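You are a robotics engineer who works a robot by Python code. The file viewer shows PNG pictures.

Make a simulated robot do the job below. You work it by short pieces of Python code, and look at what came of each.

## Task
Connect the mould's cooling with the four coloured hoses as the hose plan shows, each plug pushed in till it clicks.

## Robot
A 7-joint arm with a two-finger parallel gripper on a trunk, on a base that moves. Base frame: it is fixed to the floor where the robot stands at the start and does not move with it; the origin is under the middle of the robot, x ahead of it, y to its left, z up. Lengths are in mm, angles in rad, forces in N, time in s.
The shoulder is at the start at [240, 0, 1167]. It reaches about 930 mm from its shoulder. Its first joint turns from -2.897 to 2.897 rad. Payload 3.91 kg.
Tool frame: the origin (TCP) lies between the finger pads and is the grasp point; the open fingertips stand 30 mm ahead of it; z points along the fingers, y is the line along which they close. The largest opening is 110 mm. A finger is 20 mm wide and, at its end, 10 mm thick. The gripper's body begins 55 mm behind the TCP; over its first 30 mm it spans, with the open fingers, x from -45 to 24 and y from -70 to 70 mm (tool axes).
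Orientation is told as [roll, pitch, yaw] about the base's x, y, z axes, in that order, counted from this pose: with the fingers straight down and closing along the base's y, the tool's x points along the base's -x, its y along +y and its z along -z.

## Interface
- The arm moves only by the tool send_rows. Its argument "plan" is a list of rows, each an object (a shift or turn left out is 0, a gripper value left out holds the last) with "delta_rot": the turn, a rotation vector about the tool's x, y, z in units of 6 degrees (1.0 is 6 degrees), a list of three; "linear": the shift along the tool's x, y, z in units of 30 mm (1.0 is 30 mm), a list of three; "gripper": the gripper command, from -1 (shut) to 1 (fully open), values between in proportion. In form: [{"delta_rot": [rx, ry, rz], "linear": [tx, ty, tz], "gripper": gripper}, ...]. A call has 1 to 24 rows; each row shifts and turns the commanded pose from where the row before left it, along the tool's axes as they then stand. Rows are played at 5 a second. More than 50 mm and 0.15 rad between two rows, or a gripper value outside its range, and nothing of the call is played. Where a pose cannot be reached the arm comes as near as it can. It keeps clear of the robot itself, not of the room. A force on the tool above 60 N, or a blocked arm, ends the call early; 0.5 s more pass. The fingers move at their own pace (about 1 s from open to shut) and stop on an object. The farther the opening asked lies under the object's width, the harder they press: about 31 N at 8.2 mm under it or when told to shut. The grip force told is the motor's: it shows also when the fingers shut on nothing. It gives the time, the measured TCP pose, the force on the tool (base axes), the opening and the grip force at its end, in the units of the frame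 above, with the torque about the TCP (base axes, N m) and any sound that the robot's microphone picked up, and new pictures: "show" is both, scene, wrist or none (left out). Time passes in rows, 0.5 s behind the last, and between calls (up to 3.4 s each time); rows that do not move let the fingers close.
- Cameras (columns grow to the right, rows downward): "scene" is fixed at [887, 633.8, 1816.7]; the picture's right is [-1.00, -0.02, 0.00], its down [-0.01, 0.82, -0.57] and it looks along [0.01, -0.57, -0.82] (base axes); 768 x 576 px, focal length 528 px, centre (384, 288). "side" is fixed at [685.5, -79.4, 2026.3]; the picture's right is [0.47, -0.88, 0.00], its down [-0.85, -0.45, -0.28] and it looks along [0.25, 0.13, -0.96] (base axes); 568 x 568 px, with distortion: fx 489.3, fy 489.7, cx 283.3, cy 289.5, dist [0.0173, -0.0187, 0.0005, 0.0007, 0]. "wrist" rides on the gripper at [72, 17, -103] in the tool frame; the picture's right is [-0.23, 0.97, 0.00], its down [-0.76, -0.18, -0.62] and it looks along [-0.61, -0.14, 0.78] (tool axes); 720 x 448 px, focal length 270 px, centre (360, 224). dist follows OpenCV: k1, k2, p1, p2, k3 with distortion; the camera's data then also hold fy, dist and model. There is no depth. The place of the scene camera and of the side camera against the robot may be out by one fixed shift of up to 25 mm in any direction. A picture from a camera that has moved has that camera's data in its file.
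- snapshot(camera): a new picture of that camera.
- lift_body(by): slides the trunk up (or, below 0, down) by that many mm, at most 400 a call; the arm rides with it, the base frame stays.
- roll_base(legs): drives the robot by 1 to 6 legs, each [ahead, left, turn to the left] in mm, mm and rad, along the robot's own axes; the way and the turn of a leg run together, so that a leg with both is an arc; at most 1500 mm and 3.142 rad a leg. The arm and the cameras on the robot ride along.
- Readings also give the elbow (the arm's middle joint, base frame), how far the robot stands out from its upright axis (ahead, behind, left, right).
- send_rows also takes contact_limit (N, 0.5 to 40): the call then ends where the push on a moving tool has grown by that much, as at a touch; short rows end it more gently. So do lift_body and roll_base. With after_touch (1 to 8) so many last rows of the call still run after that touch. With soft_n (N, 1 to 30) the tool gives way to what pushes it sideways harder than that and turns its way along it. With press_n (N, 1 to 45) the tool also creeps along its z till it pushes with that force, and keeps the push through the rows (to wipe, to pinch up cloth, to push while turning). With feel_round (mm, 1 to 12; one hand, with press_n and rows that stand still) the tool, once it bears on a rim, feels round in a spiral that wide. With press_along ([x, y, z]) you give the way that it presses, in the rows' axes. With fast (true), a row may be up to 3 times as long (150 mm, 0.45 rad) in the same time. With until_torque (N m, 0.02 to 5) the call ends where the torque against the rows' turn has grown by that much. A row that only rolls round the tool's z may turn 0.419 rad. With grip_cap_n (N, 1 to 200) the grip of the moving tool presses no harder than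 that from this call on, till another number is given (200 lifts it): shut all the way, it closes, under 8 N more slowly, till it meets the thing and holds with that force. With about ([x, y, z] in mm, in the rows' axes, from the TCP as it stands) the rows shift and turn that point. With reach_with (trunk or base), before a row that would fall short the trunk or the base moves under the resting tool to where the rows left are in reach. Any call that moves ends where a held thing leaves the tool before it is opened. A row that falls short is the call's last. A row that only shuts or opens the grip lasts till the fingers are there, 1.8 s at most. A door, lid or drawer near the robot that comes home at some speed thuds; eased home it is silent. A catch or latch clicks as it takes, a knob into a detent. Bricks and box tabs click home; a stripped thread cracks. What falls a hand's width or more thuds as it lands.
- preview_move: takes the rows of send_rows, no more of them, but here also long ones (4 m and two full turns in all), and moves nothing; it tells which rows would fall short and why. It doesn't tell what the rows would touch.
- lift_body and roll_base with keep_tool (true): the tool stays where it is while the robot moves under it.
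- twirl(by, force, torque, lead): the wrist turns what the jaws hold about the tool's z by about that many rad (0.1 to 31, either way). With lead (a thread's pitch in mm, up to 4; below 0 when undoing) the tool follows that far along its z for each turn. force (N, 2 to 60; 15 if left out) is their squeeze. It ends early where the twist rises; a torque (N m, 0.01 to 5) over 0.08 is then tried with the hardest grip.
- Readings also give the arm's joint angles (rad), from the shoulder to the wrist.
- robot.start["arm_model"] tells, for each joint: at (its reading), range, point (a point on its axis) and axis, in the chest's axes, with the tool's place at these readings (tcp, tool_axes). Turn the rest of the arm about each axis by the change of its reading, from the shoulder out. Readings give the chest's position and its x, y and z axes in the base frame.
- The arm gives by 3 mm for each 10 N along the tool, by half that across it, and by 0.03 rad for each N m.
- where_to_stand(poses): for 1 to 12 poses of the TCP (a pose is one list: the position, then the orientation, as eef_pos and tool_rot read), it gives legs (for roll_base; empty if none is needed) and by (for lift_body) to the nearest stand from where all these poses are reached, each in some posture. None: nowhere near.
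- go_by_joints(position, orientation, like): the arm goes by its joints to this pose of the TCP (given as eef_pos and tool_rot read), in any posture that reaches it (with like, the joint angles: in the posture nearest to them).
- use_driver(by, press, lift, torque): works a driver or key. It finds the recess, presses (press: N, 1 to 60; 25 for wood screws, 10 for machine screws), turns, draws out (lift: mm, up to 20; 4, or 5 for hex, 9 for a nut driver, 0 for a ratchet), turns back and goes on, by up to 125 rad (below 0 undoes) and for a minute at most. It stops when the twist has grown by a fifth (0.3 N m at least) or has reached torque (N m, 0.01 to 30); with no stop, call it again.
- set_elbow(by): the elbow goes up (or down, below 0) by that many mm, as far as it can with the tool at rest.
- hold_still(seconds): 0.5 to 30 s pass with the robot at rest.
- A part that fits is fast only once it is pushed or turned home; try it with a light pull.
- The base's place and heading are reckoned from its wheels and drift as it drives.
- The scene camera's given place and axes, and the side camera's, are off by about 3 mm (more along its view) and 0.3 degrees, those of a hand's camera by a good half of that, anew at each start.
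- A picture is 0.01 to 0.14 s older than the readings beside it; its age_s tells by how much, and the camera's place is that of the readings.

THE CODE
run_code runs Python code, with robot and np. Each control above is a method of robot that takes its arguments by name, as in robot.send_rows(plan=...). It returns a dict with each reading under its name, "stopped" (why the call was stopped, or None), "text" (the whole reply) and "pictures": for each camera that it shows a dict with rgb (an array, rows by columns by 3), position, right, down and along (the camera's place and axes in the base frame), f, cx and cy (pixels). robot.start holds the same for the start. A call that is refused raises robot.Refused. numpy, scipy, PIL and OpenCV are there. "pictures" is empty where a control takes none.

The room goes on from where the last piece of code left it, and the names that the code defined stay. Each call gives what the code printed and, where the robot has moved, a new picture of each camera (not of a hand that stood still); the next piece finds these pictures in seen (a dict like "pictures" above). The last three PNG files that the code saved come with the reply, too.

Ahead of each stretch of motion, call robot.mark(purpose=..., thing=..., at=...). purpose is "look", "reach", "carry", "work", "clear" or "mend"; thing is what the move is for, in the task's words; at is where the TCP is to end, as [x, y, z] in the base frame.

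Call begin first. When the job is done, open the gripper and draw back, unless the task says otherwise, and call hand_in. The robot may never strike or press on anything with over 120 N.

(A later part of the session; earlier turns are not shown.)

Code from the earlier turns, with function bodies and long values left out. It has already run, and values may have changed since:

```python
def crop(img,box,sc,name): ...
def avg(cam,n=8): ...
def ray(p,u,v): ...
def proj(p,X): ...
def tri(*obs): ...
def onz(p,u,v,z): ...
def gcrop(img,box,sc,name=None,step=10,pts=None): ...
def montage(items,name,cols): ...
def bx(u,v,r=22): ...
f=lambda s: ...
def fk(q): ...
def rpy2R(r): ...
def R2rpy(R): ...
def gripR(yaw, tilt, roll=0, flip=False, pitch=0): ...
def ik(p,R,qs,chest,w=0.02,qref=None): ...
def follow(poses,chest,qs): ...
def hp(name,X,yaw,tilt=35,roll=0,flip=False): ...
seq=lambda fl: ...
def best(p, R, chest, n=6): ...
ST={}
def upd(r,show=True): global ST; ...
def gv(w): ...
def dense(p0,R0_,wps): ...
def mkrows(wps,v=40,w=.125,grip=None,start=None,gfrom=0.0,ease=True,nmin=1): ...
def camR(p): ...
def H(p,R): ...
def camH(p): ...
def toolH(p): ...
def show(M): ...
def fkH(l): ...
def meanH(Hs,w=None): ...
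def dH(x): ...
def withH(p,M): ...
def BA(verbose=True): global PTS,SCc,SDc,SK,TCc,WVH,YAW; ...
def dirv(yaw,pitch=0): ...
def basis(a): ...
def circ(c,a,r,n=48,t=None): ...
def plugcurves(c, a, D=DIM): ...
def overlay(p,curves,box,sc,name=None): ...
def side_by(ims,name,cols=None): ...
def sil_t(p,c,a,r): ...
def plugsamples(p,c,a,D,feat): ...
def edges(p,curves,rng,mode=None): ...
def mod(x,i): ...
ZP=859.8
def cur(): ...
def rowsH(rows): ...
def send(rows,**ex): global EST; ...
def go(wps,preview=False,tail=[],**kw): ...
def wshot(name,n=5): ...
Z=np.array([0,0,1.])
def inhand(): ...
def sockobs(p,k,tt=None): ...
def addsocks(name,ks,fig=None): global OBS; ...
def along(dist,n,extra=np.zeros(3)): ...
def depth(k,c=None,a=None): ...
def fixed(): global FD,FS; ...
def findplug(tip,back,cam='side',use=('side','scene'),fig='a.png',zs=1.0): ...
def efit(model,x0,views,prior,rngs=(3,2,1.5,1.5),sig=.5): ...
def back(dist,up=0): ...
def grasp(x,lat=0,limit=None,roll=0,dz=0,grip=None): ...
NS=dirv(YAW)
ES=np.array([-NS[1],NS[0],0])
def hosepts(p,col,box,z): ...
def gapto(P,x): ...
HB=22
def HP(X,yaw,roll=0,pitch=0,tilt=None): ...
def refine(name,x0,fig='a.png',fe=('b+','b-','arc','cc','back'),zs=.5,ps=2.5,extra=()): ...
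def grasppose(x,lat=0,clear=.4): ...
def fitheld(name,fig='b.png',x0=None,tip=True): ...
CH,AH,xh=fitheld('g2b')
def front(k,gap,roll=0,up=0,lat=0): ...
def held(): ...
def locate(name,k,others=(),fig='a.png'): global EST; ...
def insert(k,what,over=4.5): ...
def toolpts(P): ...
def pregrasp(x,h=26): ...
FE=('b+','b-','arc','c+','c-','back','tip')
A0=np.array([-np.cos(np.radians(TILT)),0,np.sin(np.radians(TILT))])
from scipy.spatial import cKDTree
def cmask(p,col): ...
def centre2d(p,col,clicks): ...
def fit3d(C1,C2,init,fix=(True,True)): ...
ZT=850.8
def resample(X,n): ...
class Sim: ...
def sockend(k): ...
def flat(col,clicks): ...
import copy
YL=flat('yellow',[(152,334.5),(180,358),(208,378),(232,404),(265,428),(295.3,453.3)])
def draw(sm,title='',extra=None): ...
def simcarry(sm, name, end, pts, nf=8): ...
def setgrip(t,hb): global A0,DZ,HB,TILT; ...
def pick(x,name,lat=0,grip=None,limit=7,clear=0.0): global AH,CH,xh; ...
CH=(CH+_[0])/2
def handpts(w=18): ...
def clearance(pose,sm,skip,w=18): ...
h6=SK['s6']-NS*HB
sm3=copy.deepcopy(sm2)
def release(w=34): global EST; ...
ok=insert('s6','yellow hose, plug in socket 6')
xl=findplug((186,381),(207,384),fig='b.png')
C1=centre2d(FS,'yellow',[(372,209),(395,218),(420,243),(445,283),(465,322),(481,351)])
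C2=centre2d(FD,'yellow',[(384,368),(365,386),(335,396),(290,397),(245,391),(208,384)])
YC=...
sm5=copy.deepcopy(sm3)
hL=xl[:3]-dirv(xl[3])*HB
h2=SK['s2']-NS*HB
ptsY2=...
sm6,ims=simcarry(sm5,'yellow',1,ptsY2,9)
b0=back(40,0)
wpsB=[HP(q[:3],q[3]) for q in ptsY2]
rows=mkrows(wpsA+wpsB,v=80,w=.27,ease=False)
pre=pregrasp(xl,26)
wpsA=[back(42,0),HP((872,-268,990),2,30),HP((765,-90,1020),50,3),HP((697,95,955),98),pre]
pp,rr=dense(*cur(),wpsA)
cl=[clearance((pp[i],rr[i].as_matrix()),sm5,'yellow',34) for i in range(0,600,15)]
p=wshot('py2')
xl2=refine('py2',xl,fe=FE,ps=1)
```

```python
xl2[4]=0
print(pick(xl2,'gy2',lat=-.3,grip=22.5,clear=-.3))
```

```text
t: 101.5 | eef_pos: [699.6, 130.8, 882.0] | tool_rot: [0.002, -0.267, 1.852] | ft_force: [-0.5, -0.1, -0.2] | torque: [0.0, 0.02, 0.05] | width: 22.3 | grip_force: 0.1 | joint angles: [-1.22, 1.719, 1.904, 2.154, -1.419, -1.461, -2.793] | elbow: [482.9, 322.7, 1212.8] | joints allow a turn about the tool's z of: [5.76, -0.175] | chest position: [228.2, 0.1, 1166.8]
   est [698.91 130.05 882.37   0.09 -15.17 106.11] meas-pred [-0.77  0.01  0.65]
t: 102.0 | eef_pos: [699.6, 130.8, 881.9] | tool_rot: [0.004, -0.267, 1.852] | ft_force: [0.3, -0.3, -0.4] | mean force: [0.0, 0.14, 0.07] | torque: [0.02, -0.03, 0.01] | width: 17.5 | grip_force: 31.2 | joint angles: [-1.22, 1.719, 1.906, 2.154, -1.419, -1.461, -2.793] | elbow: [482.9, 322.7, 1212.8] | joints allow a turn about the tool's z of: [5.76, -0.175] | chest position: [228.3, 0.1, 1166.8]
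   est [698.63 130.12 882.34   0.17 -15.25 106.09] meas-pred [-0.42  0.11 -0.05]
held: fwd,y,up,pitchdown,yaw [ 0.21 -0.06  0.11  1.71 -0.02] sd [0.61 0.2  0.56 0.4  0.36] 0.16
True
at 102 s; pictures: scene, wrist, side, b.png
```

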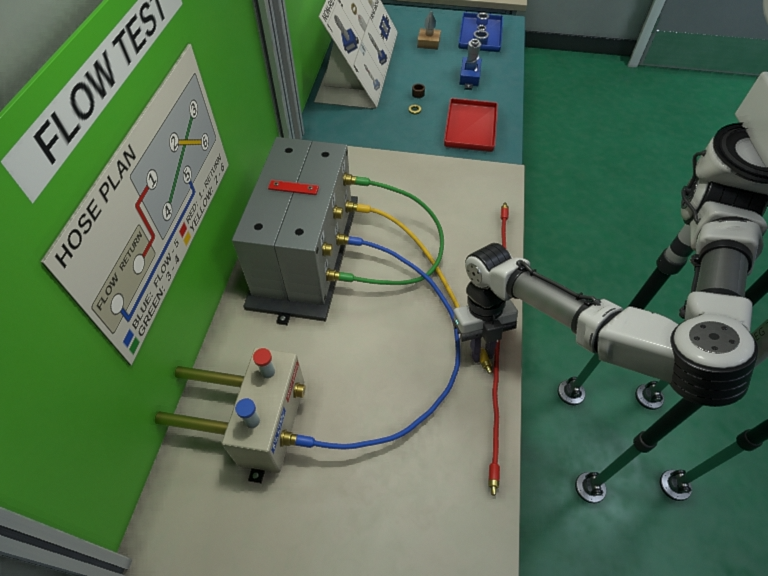

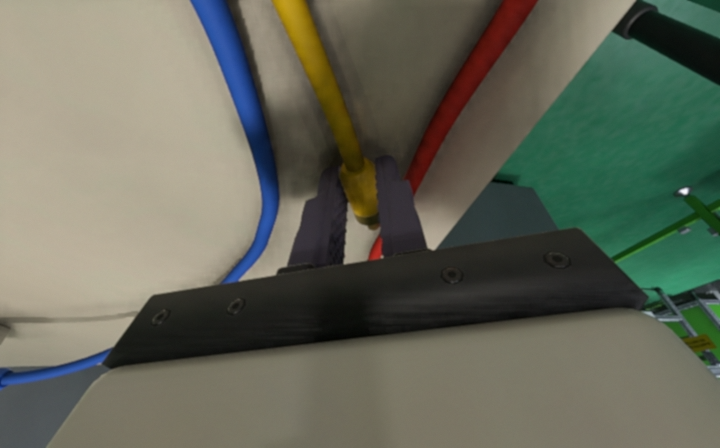

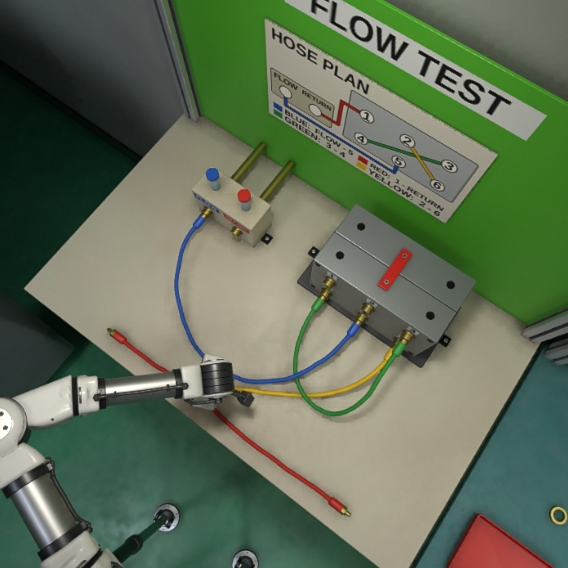

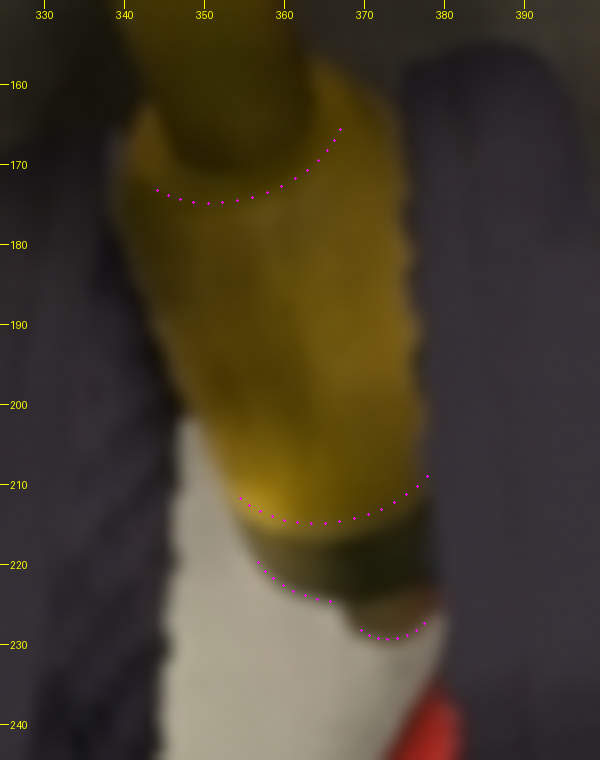

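```python
AH=A0.copy()
robot.mark(purpose='carry',thing='yellow hose, left plug to socket 2',at=[float(v) for v in front('s2',-13)[0]])
wps=[HP((695,124,885),101),HP((682,82,925),80),HP((730,33,985),48),HP((820,-42,1008),16),HP(SK['s2']-NS*80+ES*8+Z*4,-4),front('s2',12)]
go(wps,preview=True,v=28,w=.1)
r=go(wps,v=28,w=.1)
p=wshot('i2')
e=locate('i2','s2',('s1',));_=fitheld('i2',x0=xh)
```

```text
23 rows every row is in reach
t: 107.1 | eef_pos: [928.7, -110.7, 1021.5] | tool_rot: [-0.003, -0.262, -0.142] | ft_force: [0.0, -0.4, 0.0] | torque: [0.01, -0.03, -0.01] | width: 17.5 | grip_force: 30.7 | joint angles: [-0.604, 1.738, 1.616, 1.571, -1.546, -1.346, -0.843] | elbow: [641.9, 174.9, 1228.3] | joints allow a turn about the tool's z of: [3.84, -2.094] | chest position: [227.6, -0.2, 1170.0]
   est [ 927.82 -110.71 1019.75   -0.12  -15.04   -8.27] meas-pred [0.05 0.82 1.84]
locate [-0.43  0.75 -0.74 -0.01 -0.02 -0.02] sd [0.26 0.18 0.29] 0.11
   tip depth,lat,up [-11.8    1.44   2.1 ] F [ 0.06 -0.4   0.  ]
held: fwd,y,up,pitchdown,yaw [ 0.31  0.2  -0.25 -0.04  0.05] sd [0.61 0.21 0.56 0.42 0.39] 0.2
at 107 s; pictures: scene, wrist, side, a.png, b.png
```

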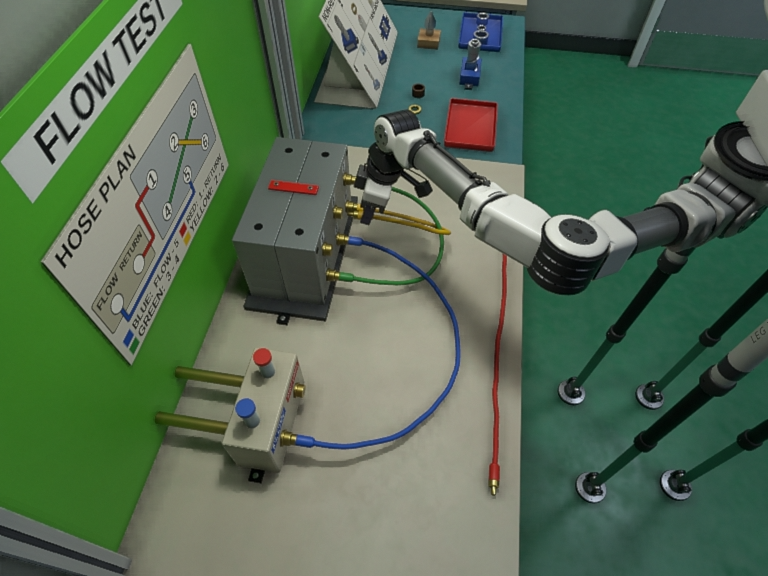

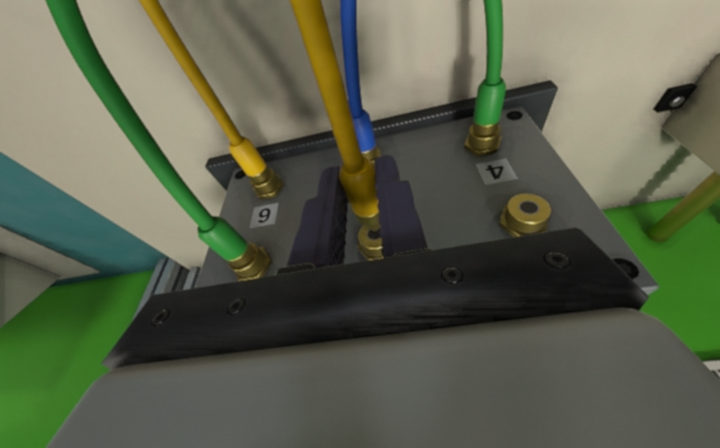

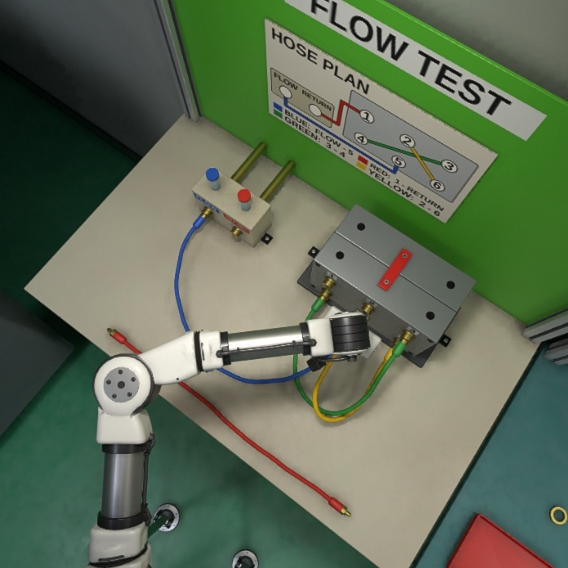

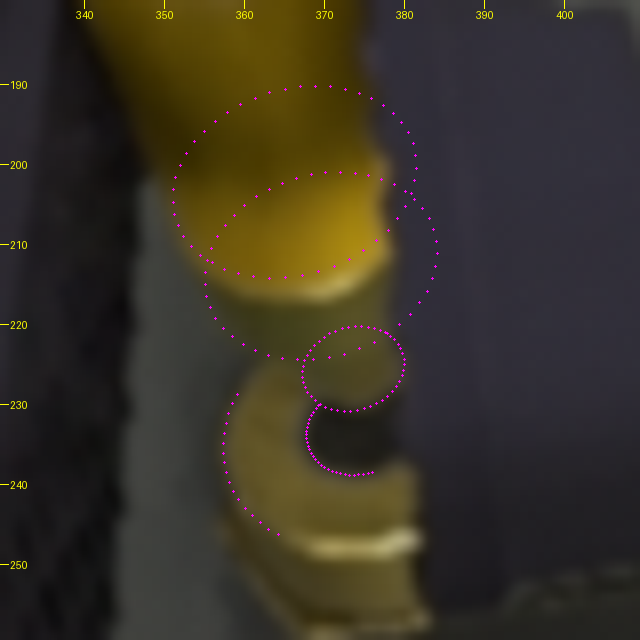

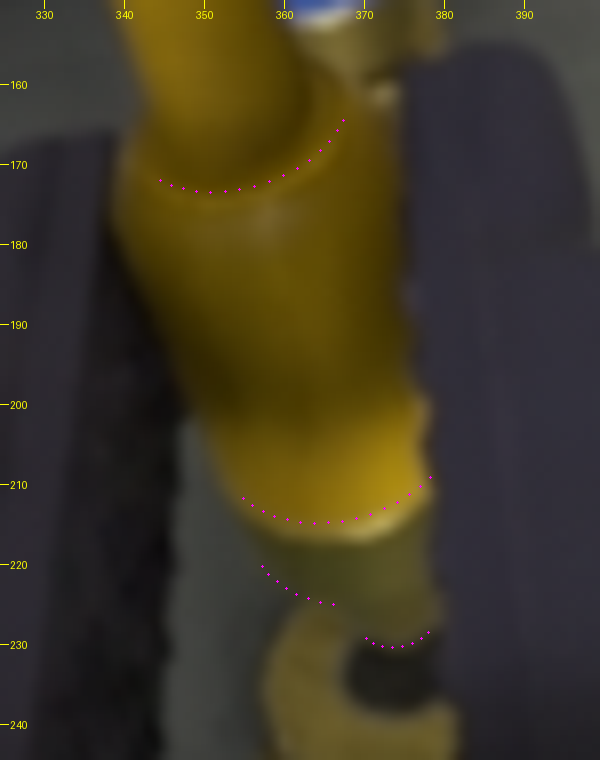

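```python
CH=(CH+_[0])/2
ok=insert('s2','yellow hose, plug in socket 2');print(ok)
```

```text
tip depth,lat,up [-11.75   1.58   2.31] F [ 0.06 -0.4   0.  ]
t: 108.6 | eef_pos: [944.0, -113.1, 1019.1] | tool_rot: [-0.001, -0.258, -0.144] | ft_force: [-5.0, 1.1, 0.2] | torque: [0.04, 0.08, -0.02] | width: 17.5 | grip_force: 31.1 | joint angles: [-0.564, 1.724, 1.618, 1.496, -1.545, -1.353, -0.805] | elbow: [647.0, 159.8, 1220.7] | joints allow a turn about the tool's z of: [3.665, -2.269] | chest position: [227.2, -0.1, 1170.1]
   est [ 943.88 -113.85 1018.53   -0.12  -14.88   -8.21] meas-pred [-2.38  0.5   0.42]
   tip depth,lat,up [4.3  0.12 0.13] F [-5.11  0.35  0.2 ]
t: 110.0 | eef_pos: [953.3, -115.8, 1019.1] | tool_rot: [-0.001, -0.25, -0.141] | ft_force: [-13.9, 4.2, -0.5] | torque: [0.06, 0.3, 0.03] | width: 17.5 | grip_force: 31.0 | joint angles: [-0.536, 1.716, 1.618, 1.44, -1.55, -1.365, -0.777] | elbow: [652.9, 151.2, 1219.9] | joints allow a turn about the tool's z of: [3.665, -2.269] | chest position: [226.7, 0.1, 1169.6] | heard: snap
   est [ 952.34 -115.43 1018.71   -0.09  -14.29   -8.1 ] meas-pred [-3.91  0.27  0.18]
   tip depth,lat,up [12.66 -0.08 -0.16] F [-14.37   2.1   -0.5 ]
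t: 111.1 | eef_pos: [952.6, -115.6, 1017.0] | tool_rot: [-0.003, -0.269, -0.141] | ft_force: [8.2, -1.3, -2.1] | mean force: [7.59, -1.06, -2.4] | torque: [-0.02, -0.13, -0.07] | width: 17.5 | grip_force: 30.6 | joint angles: [-0.552, 1.733, 1.627, 1.468, -1.55, -1.339, -0.794] | elbow: [652.0, 154.9, 1222.4] | joints allow a turn about the tool's z of: [3.665, -2.269] | chest position: [229.5, -0.6, 1166.8]
   est [ 952.63 -115.24 1017.59   -0.19  -15.41   -8.04] meas-pred [ 8.21 -1.   -1.12]
   tip depth,lat,up [13.38  0.13 -0.38] F [ 7.66  0.07 -2.4 ]
True
at 111 s; pictures: scene, wrist, side
```

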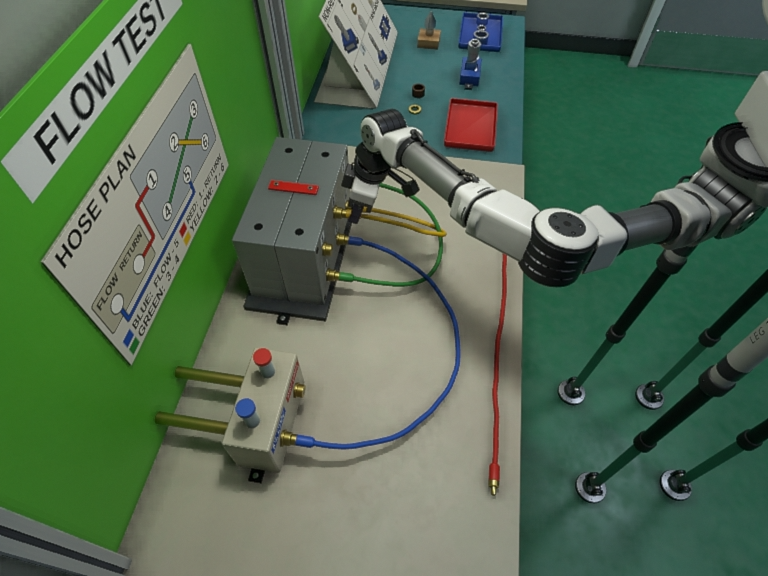

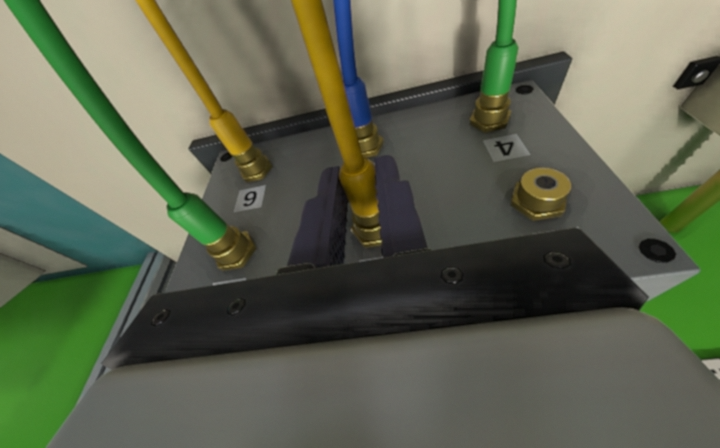

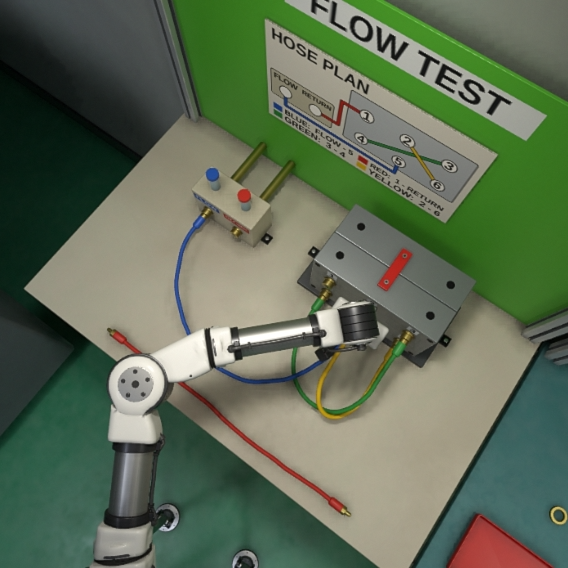

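```python
fixed()
xrL=findplug((107.6,329),(124.4,341.5),fig='b.png');xrR=findplug((349.7,514.8),(329.6,499.5),use=('side',),fig='c.png')
RD=flat('red',[(124.4,341.5),(150,364),(185,388),(215,410),(250,440),(290,470),(329.6,499.5)])
sm7=copy.deepcopy(sm6);sm7.clamp('yellow',1,sockend('s2'));sm7.add('red',RD,597,[None,None]);sm7.step()
hR=SK['ret']-NS*HB;h1=SK['s1']-NS*HB
pA=[(698,363,860,82),(705,365,890,78),(790,335,945,45),(900,280,935,8),(*(hR-NS*58+ES*4+Z*3),-6),(*hR,-8.5)]
sA,imsA=simcarry(sm7,'red',0,pA,6);print(sA.h['red']['X'][-4:]-[0,0,ZT])
pB=[(608,-247,860,-98),(612,-240,890,-96),(680,-170,1000,-75),(790,-70,1040,-42),(890,-12,1010,-16),(*(h1-NS*40+Z*2),-9),(*h1,-8.5)]
sB,imsB=simcarry(sm7,'red',1,pB,6);print(sB.h['red']['X'][:4]-[0,0,ZT])
side_by(imsA+imsB,'a.png',3)
```

```text
plug [700.45 390.74 858.68  81.28   0.71] sd [0.25 0.31 0.6  0.67 1.84] 0.17
plug [ 603.73 -273.12  859.75  -99.14   -0.18] sd [0.39 0.45 1.   1.02 1.95] 0.18
[[ 626.17 -116.3     4.98]
 [ 616.96 -136.41    4.98]
 [ 607.83 -156.55    4.97]
 [ 598.73 -176.7     4.93]]
[[665.34 459.47   4.93]
 [668.63 437.6    4.97]
 [672.   415.75   4.98]
 [675.56 393.93   4.98]]
at 111 s; pictures: b.png, c.png, a.png
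```

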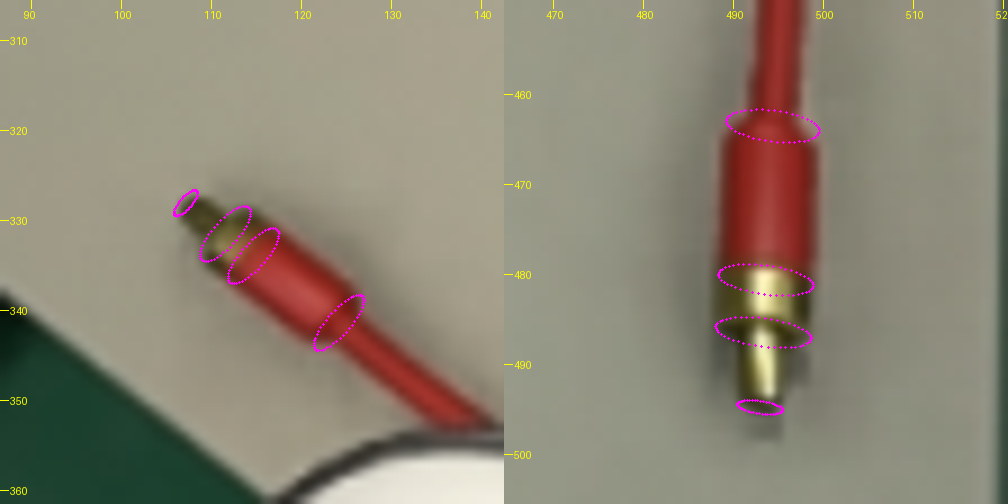

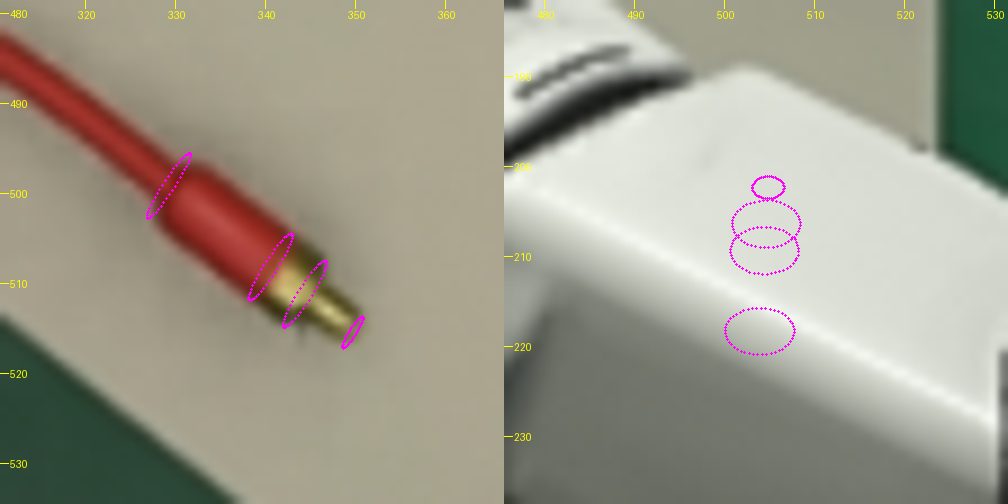

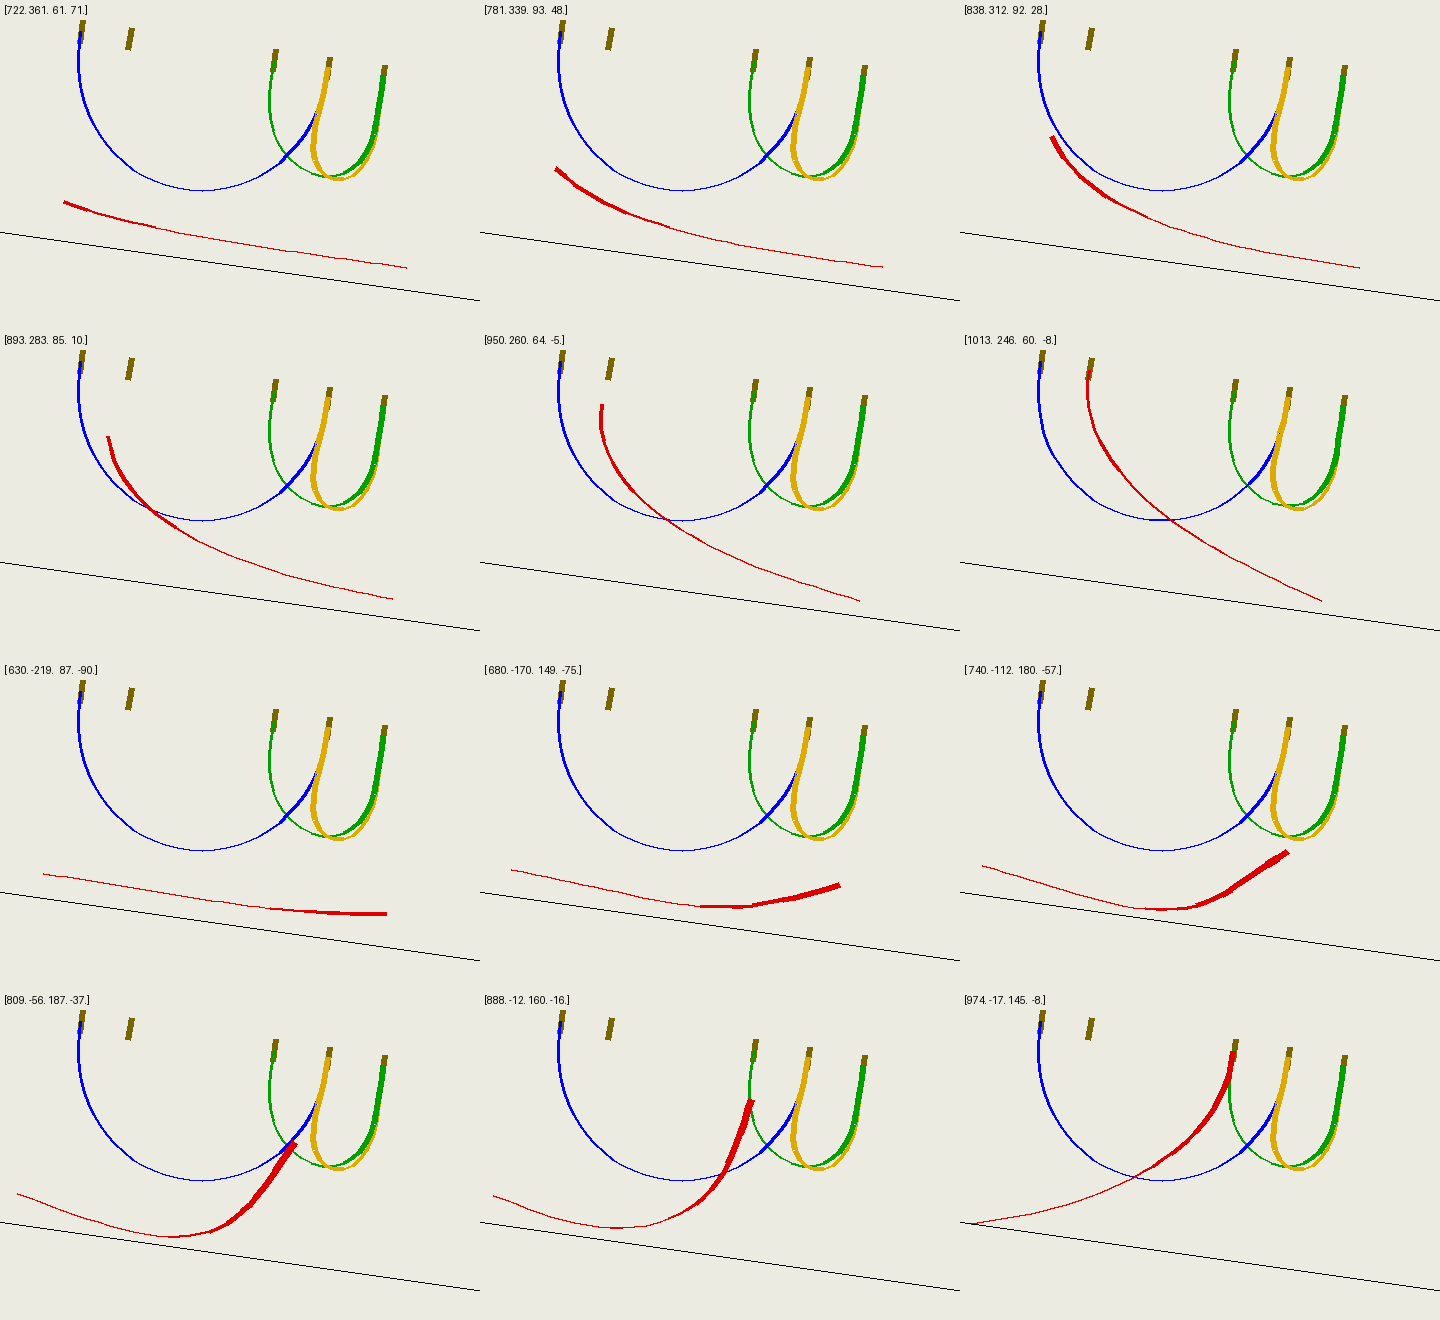

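```python
import inspect
src_step='''
def step(s,iters=25,mu=None):
    mu=s.mu if hasattr(s,'mu') else .6;pm=getattr(s,'pm',4)
    names=list(s.h);off=np.cumsum([0]+[len(s.h[k]['X']) for k in names]);X=np.vstack([s.h[k]['X'] for k in names]);X0=X.copy();N=len(X);I3=np.eye(3)
    K=np.zeros((N,N));segs=[];Ls=[];hid=[];W=np.zeros(N);pin=[]
    for j,k in enumerate(names):
        h=s.h[k];n=len(h['X']);o=off[j];D=np.diff(np.eye(n),2,axis=0);K[o:o+n,o:o+n]=D.T@D/h['l']**3;W[o:o+n]=s.w*h['l']
        segs+=[(o+i,o+i+1) for i in range(n-1)];Ls+=[h['l']]*(n-1);hid+=[j]*(n-1)
        for e,(i0,i1) in zip(h['ends'],((o,o+1),(o+n-1,o+n-2))):
            if e is not None: pin+=[(i1,e[0]),(i0,e[0]+e[1]*h['l'])]
            else: W[i0]*=pm
    segs=np.array(segs);Ls=np.array(Ls);hid=np.array(hid);K3=np.kron(K,I3);ks=3e-3;kc=2e-4;kp=1e-1
    Nf=np.minimum(kc*np.maximum(0,ZT+5-X[:,2]),6*W)
    for it in range(iters):
        Hh=K3.copy();g=K@X;g[:,2]+=W
        e=X[segs[:,1]]-X[segs[:,0]];le=np.linalg.norm(e,axis=1);t=e/le[:,None];f=ks*(le-Ls)
        np.add.at(g,segs[:,1],f[:,None]*t);np.add.at(g,segs[:,0],-f[:,None]*t)
        for (a,b),tt,ff,ll in zip(segs,t,f,le):
            B=ks*np.outer(tt,tt)+max(ff,0)/ll*(I3-np.outer(tt,tt));A=slice(3*a,3*a+3);Bb=slice(3*b,3*b+3);Hh[A,A]+=B;Hh[Bb,Bb]+=B;Hh[A,Bb]-=B;Hh[Bb,A]-=B
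        dg=np.full((N,3),2e-8);pen=np.maximum(0,ZT+5-X[:,2]);g[:,2]-=kc*pen;dg[:,2]+=kc*(X[:,2]<ZT+5.02)
        dxy=(X-X0)[:,:2];wf=mu*Nf/np.sqrt((dxy**2).sum(1)+.05**2);g[:,:2]+=wf[:,None]*dxy;dg[:,:2]+=wf[:,None]
        for i,q in pin: g[i]+=kp*(X[i]-q);dg[i]+=kp
        mid=X[segs].mean(1)
        for a,b in cKDTree(mid).query_pairs(30):
            if hid[a]==hid[b]: continue
            p1,d1,p2,d2=X[segs[a,0]],e[a],X[segs[b,0]],e[b];r_=p1-p2;A_,B_,C_=d1@d1,d1@d2,d2@d2;den=A_*C_-B_*B_
            u=np.clip((B_*(d2@r_)-C_*(d1@r_))/den,0,1) if den>1e-6 else .5;v=np.clip((B_*u+d2@r_)/C_,0,1);u=np.clip((B_*v-d1@r_)/A_,0,1)
            dv=r_+u*d1-v*d2;dd=np.linalg.norm(dv)
            if dd<10.3:
                nn=dv/dd;idx=[*segs[a],*segs[b]];cf=np.array([1-u,u,v-1,-v]);J=np.zeros((N,3));J[idx]=cf[:,None]*nn;g-=kc*max(0,10-dd)*J;ii=np.nonzero(J.ravel())[0];Hh[np.ix_(ii,ii)]+=kc*np.outer(J.ravel()[ii],J.ravel()[ii])
        Hh[np.diag_indices(3*N)]+=dg.ravel();dx=-np.linalg.solve(Hh,g.ravel()).reshape(N,3);m=np.abs(dx).max();X=X+dx*min(1,3/m)
        if m<.05: break
    for j,k in enumerate(names): s.h[k]['X']=X[off[j]:off[j+1]]
'''
exec(src_step);Sim.step=step
def endinfo(X,i):
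    a,b=(X[1],X[0]) if i==0 else (X[-2],X[-1]);d_=(b-a)/np.linalg.norm(b-a);tip=a+d_*54
    return a[:2].round(),round(np.degrees(np.arctan2(d_[1],d_[0]))),'tip to edge',round((tip-[538,-427,0])@NS)
print('real yellow back (701,122) heading 106')
for mu,pm in ((.6,4),(1,4),(1,10)):
    s_=Sim(180);s_.mu=mu;s_.pm=pm;s_.add('yellow',YL,437,[None,None]);s_.step()
    s_,_i=simcarry(s_,'yellow',1,[(656,-141,860,-100),(657,-155,882,-97),(715,-238,912,-68),(820,-255,915,-27),(*(h6-NS*58-ES*8+Z*2),-10),(*h6,-8.5)],1);print(mu,pm,endinfo(s_.h['yellow']['X'],0))
    for nm,P in (('A',pA),('A2',[(698,363,860,82),(710,385,895,78),(810,400,960,50),(915,320,945,10),(*(hR-NS*58+ES*6+Z*3),-6),(*hR,-8.5)])):
        s_=Sim(180);s_.mu=mu;s_.pm=pm;s_.add('red',RD,597,[None,None]);s_.step()
        s_,_i=simcarry(s_,'red',0,P,1);print('   red',nm,endinfo(s_.h['red']['X'],1))
```

```text
real yellow back (701,122) heading 106
0.6 4 (array([680., 118.]), 111, 'tip to edge', 34)
   red A (array([ 607., -157.]), -114, 'tip to edge', 13)
   red A2 (array([ 608., -144.]), -108, 'tip to edge', 19)
1 4 (array([701., 132.]), 108, 'tip to edge', 55)
   red A (array([ 613., -168.]), -114, 'tip to edge', 21)
   red A2 (array([ 614., -151.]), -105, 'tip to edge', 29)
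1 10 (array([718., 143.]), 105, 'tip to edge', 71)
   red A (array([ 621., -179.]), -114, 'tip to edge', 31)
   red A2 (array([ 619., -158.]), -103, 'tip to edge', 36)
at 111 s; pictures: none, as the robot has not moved
```

```python
setgrip(17,24)
pre=pregrasp(xrL,26)
wpsA=[back(35,0),HP((880,-10,1045),8),HP((735,270,965),62),pre]
pp,rr=dense(*cur(),wpsA)
cl=[clearance((pp[i],rr[i].as_matrix()),sm7,'red',34) for i in range(40,600,15)]
print({k:min(c[k] for c in cl) for k in ('green','blue','yellow','table')})
go(wpsA,preview=True,v=44,w=.13)
robot.mark(purpose='clear',thing='yellow hose, plug in socket 2',at=[float(v) for v in wpsA[0][0]])
release(34)
robot.mark(purpose='reach',thing='red hose, left plug',at=[float(v) for v in grasppose([*xrL[:4],0])[0]])
wpsA[0]=back(35,0)
go(wpsA,v=44,w=.13)
p=wshot('pr1')
xr2=refine('pr1',xrL,fe=FE,ps=1)
```

```text
{'green': 68, 'blue': 89, 'yellow': 26, 'table': 29}
17 rows every row is in reach
t: 113.5 | eef_pos: [951.8, -114.9, 1018.3] | tool_rot: [-0.003, -0.269, -0.141] | ft_force: [0.7, -0.8, -0.5] | mean force: [-0.04, -0.01, -0.03] | torque: [-0.02, 0.0, 0.02] | width: 33.3 | grip_force: 0.1 | joint angles: [-0.55, 1.733, 1.625, 1.468, -1.548, -1.342, -0.794] | elbow: [652.0, 154.9, 1222.4] | joints allow a turn about the tool's z of: [3.665, -2.269] | chest position: [228.0, 0.3, 1167.5]
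   est [ 952.02 -115.07 1018.78   -0.16  -15.43   -8.06] meas-pred [-0.92  0.26  1.79]
t: 117.4 | eef_pos: [694.9, 361.9, 910.0] | tool_rot: [0.003, -0.29, 1.412] | ft_force: [0.0, -0.2, 0.0] | torque: [0.02, 0.02, -0.01] | width: 33.3 | grip_force: 0.1 | joint angles: [-1.625, 1.714, 1.831, 1.911, -1.323, -1.323, -1.754] | elbow: [344.7, 355.8, 1207.7] | joints allow a turn about the tool's z of: [4.712, -1.571] | chest position: [228.1, 0.5, 1166.9]
   est [694.55 362.81 910.34   0.16 -16.73  80.94] meas-pred [-1.22  2.58  1.67]
refined [701.43 392.06 859.46  81.13  -1.6    0.     0.     0.  ] sd [0.21 0.49 0.44 0.39 0.49] 0.15
at 117 s; pictures: scene, wrist, side, a.png
```

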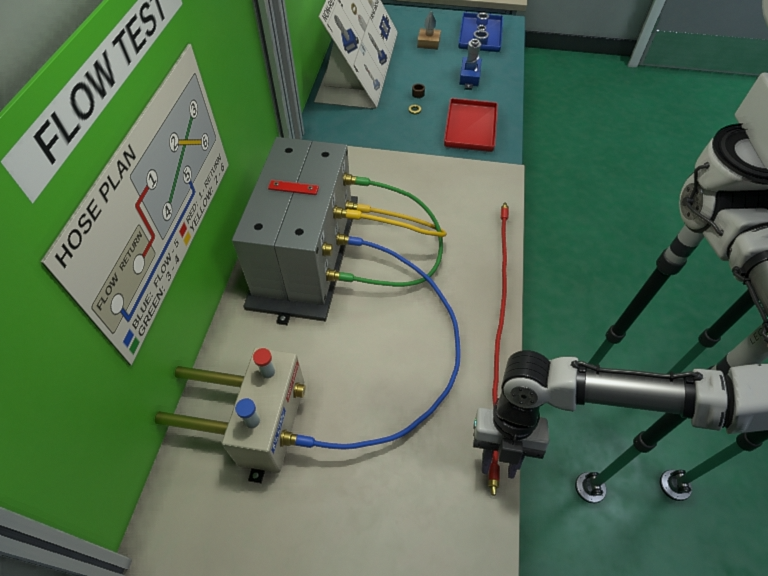

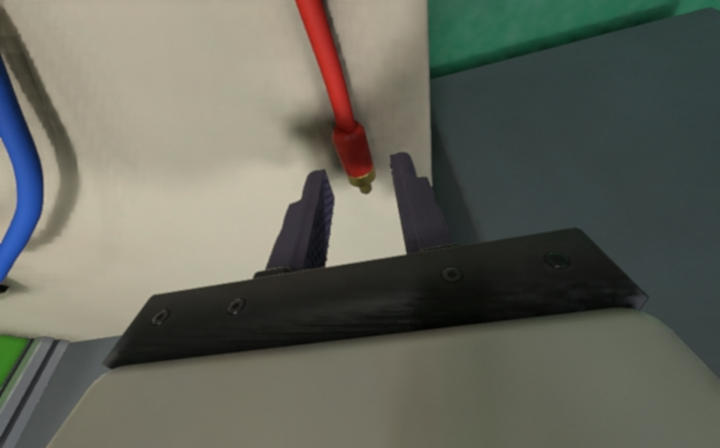

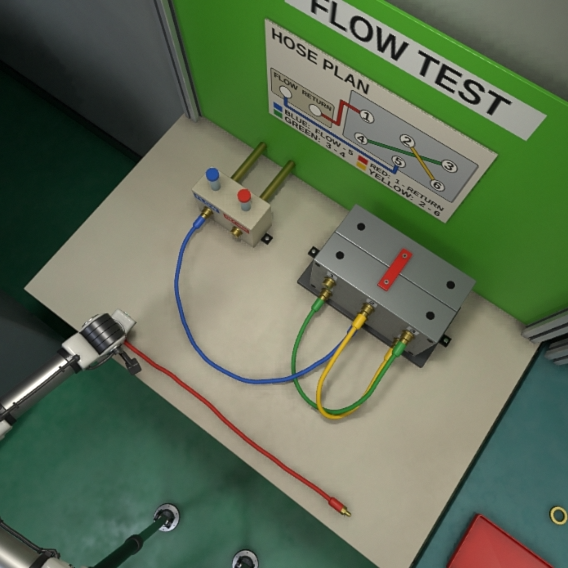

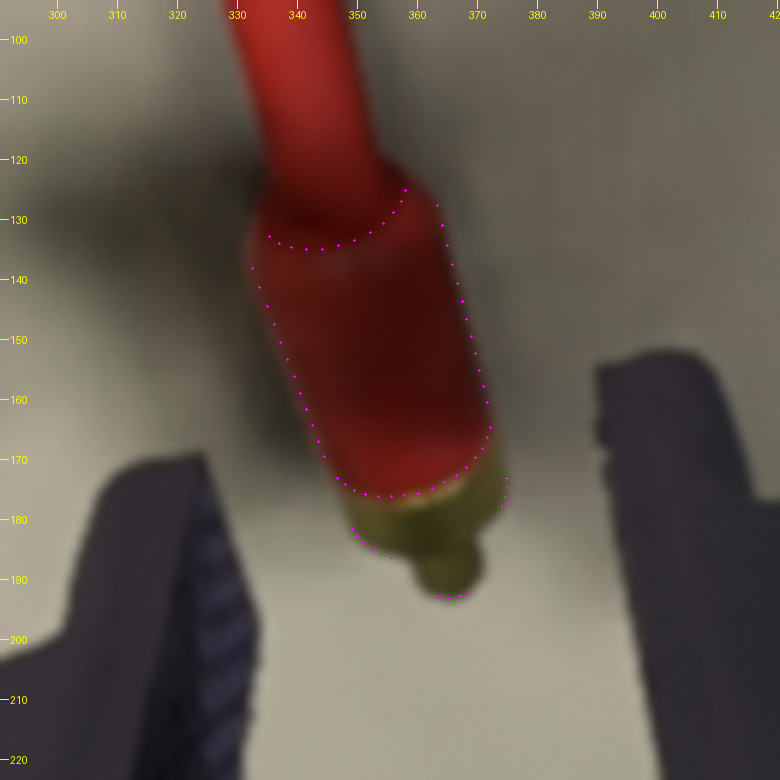

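```python
xr2[4]=0
ok=pick(xr2,'gr1',grip=28,clear=-.3)
if ok and xh[2]>-1.0 and abs(xh[3])<4:
    AH=A0.copy()
    robot.mark(purpose='carry',thing='red hose, left plug to RETURN',at=[float(v) for v in front('ret',-13)[0]])
    wps=[HP((708,378,895),78),HP((805,378,958),50),HP((912,305,945),10),HP(SK['ret']-NS*80+ES*6+Z*4,-6),front('ret',12)]
    r=go(wps,v=30,w=.1)
    p=wshot('iR')
    e=locate('iR','ret',());_=fitheld('iR',x0=xh)
```

```text
t: 119.1 | eef_pos: [695.8, 361.0, 881.4] | tool_rot: [0.004, -0.299, 1.413] | ft_force: [-0.6, -1.1, -0.3] | torque: [0.0, 0.03, 0.05] | width: 28.5 | grip_force: 0.0 | joint angles: [-1.606, 1.669, 1.873, 1.894, -1.264, -1.306, -1.775] | elbow: [352.7, 358.4, 1191.4] | joints allow a turn about the tool's z of: [4.712, -1.745] | chest position: [228.1, 0.4, 1167.0]
   est [696.38 361.46 882.18   0.17 -17.04  81.  ] meas-pred [-0.44 -0.15  0.32]
t: 119.9 | eef_pos: [695.9, 361.0, 881.4] | tool_rot: [0.004, -0.299, 1.413] | ft_force: [-0.1, 0.6, 0.4] | mean force: [0.09, 0.08, -0.3] | torque: [-0.01, -0.04, 0.0] | width: 17.6 | grip_force: 31.2 | joint angles: [-1.606, 1.669, 1.873, 1.892, -1.264, -1.306, -1.775] | elbow: [352.7, 358.4, 1191.4] | joints allow a turn about the tool's z of: [4.712, -1.745] | chest position: [228.2, 0.4, 1166.9]
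   est [696.36 361.61 882.24   0.22 -17.06  80.98] meas-pred [-0.02  0.22  0.09]
held: fwd,y,up,pitchdown,yaw [ 0.19 -0.07 -0.19  1.64 -0.14] sd [0.61 0.19 0.53 0.37 0.36] 0.18
t: 124.4 | eef_pos: [983.7, 248.9, 933.0] | tool_rot: [0.003, -0.304, -0.148] | ft_force: [0.0, 0.3, -0.3] | torque: [0.03, -0.01, 0.01] | width: 17.7 | grip_force: 31.0 | joint angles: [-0.965, 1.543, 1.648, 1.112, -1.576, -1.187, -0.002] | elbow: [561.8, 276.8, 1155.6] | joints allow a turn about the tool's z of: [2.967, -2.967] | chest position: [228.5, -1.1, 1170.5]
   est [982.72 249.45 933.39   0.13 -17.26  -8.48] meas-pred [ 0.71 -1.29 -0.79]
locate [-0.02 -0.15 -0.17  0.   -0.    0.01] sd [0.53 0.21 0.61] 0.18
   tip depth,lat,up [-11.32  -0.84  -0.15] F [-0.04  0.3  -0.3 ]
held: fwd,y,up,pitchdown,yaw [ 0.13 -0.32 -0.17  2.15  0.01] sd [0.63 0.21 0.54 0.53 0.42] 0.22
at 124 s; pictures: scene, wrist, side, a.png, b.png
```

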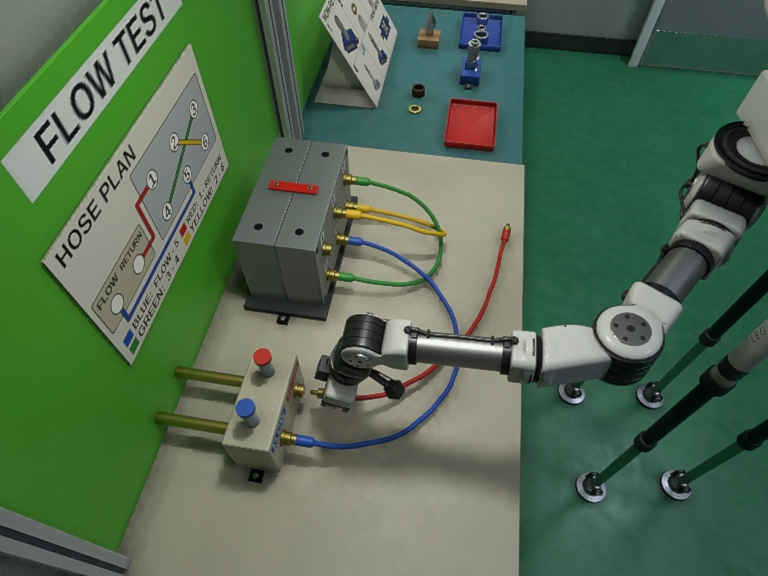

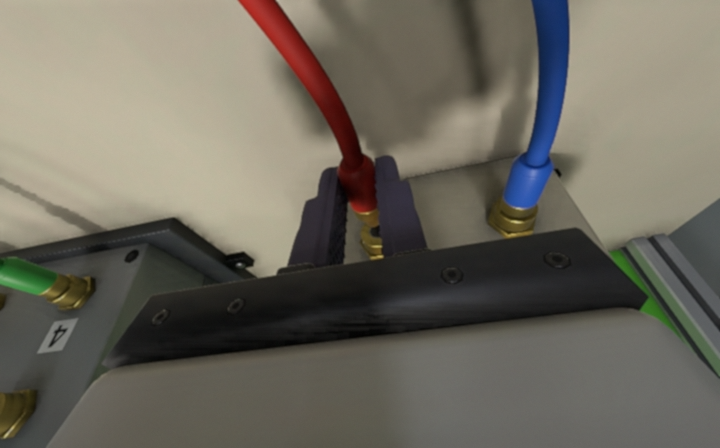

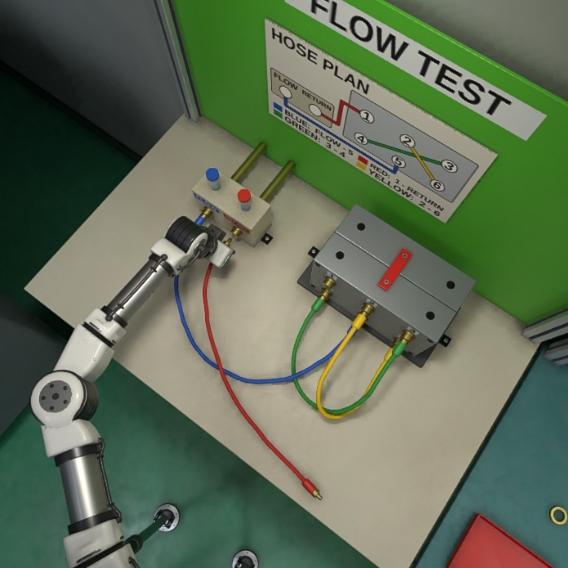

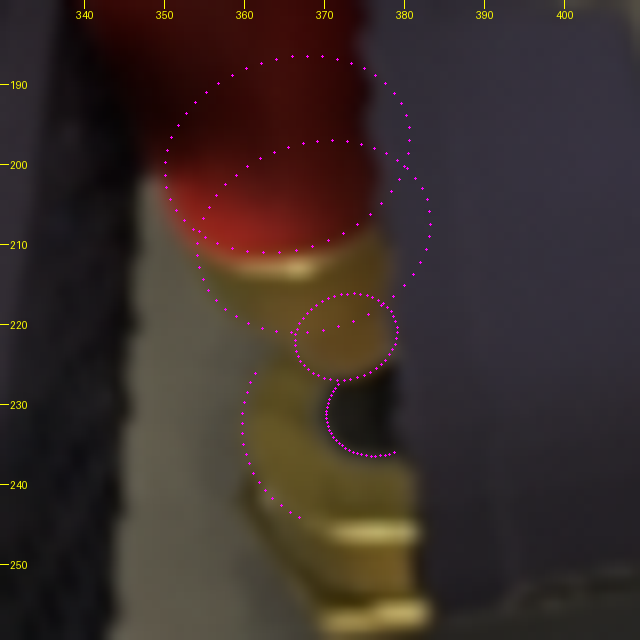

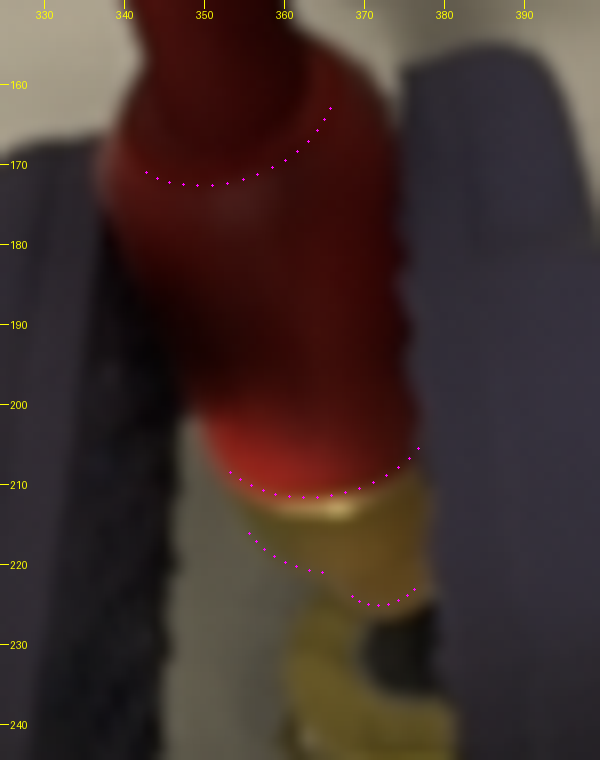

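```python
ok=insert('ret','red hose, plug in RETURN');print(ok)
fixed()
gcrop(FD['rgb'],(270,450,340,510),10,'a.png')
```

```text
tip depth,lat,up [-11.32  -0.84  -0.15] F [-0.04  0.3  -0.3 ]
t: 125.7 | eef_pos: [999.0, 247.0, 932.5] | tool_rot: [0.004, -0.296, -0.15] | ft_force: [-4.7, -1.7, -1.0] | torque: [-0.04, 0.14, -0.04] | width: 17.5 | grip_force: 31.4 | joint angles: [-0.899, 1.534, 1.632, 1.005, -1.585, -1.204, 0.044] | elbow: [580.2, 258.1, 1154.4] | joints allow a turn about the tool's z of: [2.967, -2.967] | chest position: [228.2, -1.2, 1170.5]
   est [999.22 247.38 933.35   0.13 -17.06  -8.53] meas-pred [-1.07 -0.29 -0.54]
   tip depth,lat,up [ 5.24 -0.34 -0.52] F [-4.4  -2.38 -1.  ]
t: 127.3 | eef_pos: [1008.9, 246.3, 931.2] | tool_rot: [0.001, -0.286, -0.15] | ft_force: [-12.0, -0.4, -1.2] | torque: [-0.04, 0.3, -0.12] | width: 17.6 | grip_force: 30.8 | joint angles: [-0.853, 1.529, 1.623, 0.93, -1.59, -1.22, 0.077] | elbow: [591.1, 244.7, 1154.9] | joints allow a turn about the tool's z of: [2.793, -2.967] | chest position: [227.2, -0.3, 1170.5] | heard: snap
   est [1008.23  246.52  932.18    0.01  -16.38   -8.63] meas-pred [-3.35  0.98 -1.17]
   tip depth,lat,up [14.   -0.01 -2.22] F [-11.81  -2.17  -1.2 ]
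t: 128.4 | eef_pos: [1008.7, 245.8, 932.1] | tool_rot: [0.003, -0.305, -0.148] | ft_force: [8.0, -1.1, -1.9] | mean force: [8.53, -0.31, -2.43] | torque: [0.03, -0.09, 0.08] | width: 17.6 | grip_force: 31.1 | joint angles: [-0.878, 1.527, 1.62, 0.97, -1.576, -1.199, 0.056] | elbow: [584.6, 254.7, 1154.8] | joints allow a turn about the tool's z of: [2.793, -2.967] | chest position: [230.0, 0.5, 1169.3]
   est [1008.42  246.54  932.25    0.19  -17.54   -8.47] meas-pred [ 8.1  -1.16  0.07]
   tip depth,lat,up [14.66  0.28 -1.24] F [ 8.48  0.95 -2.43]
True
at 128 s; pictures: scene, wrist, side, a.png
```

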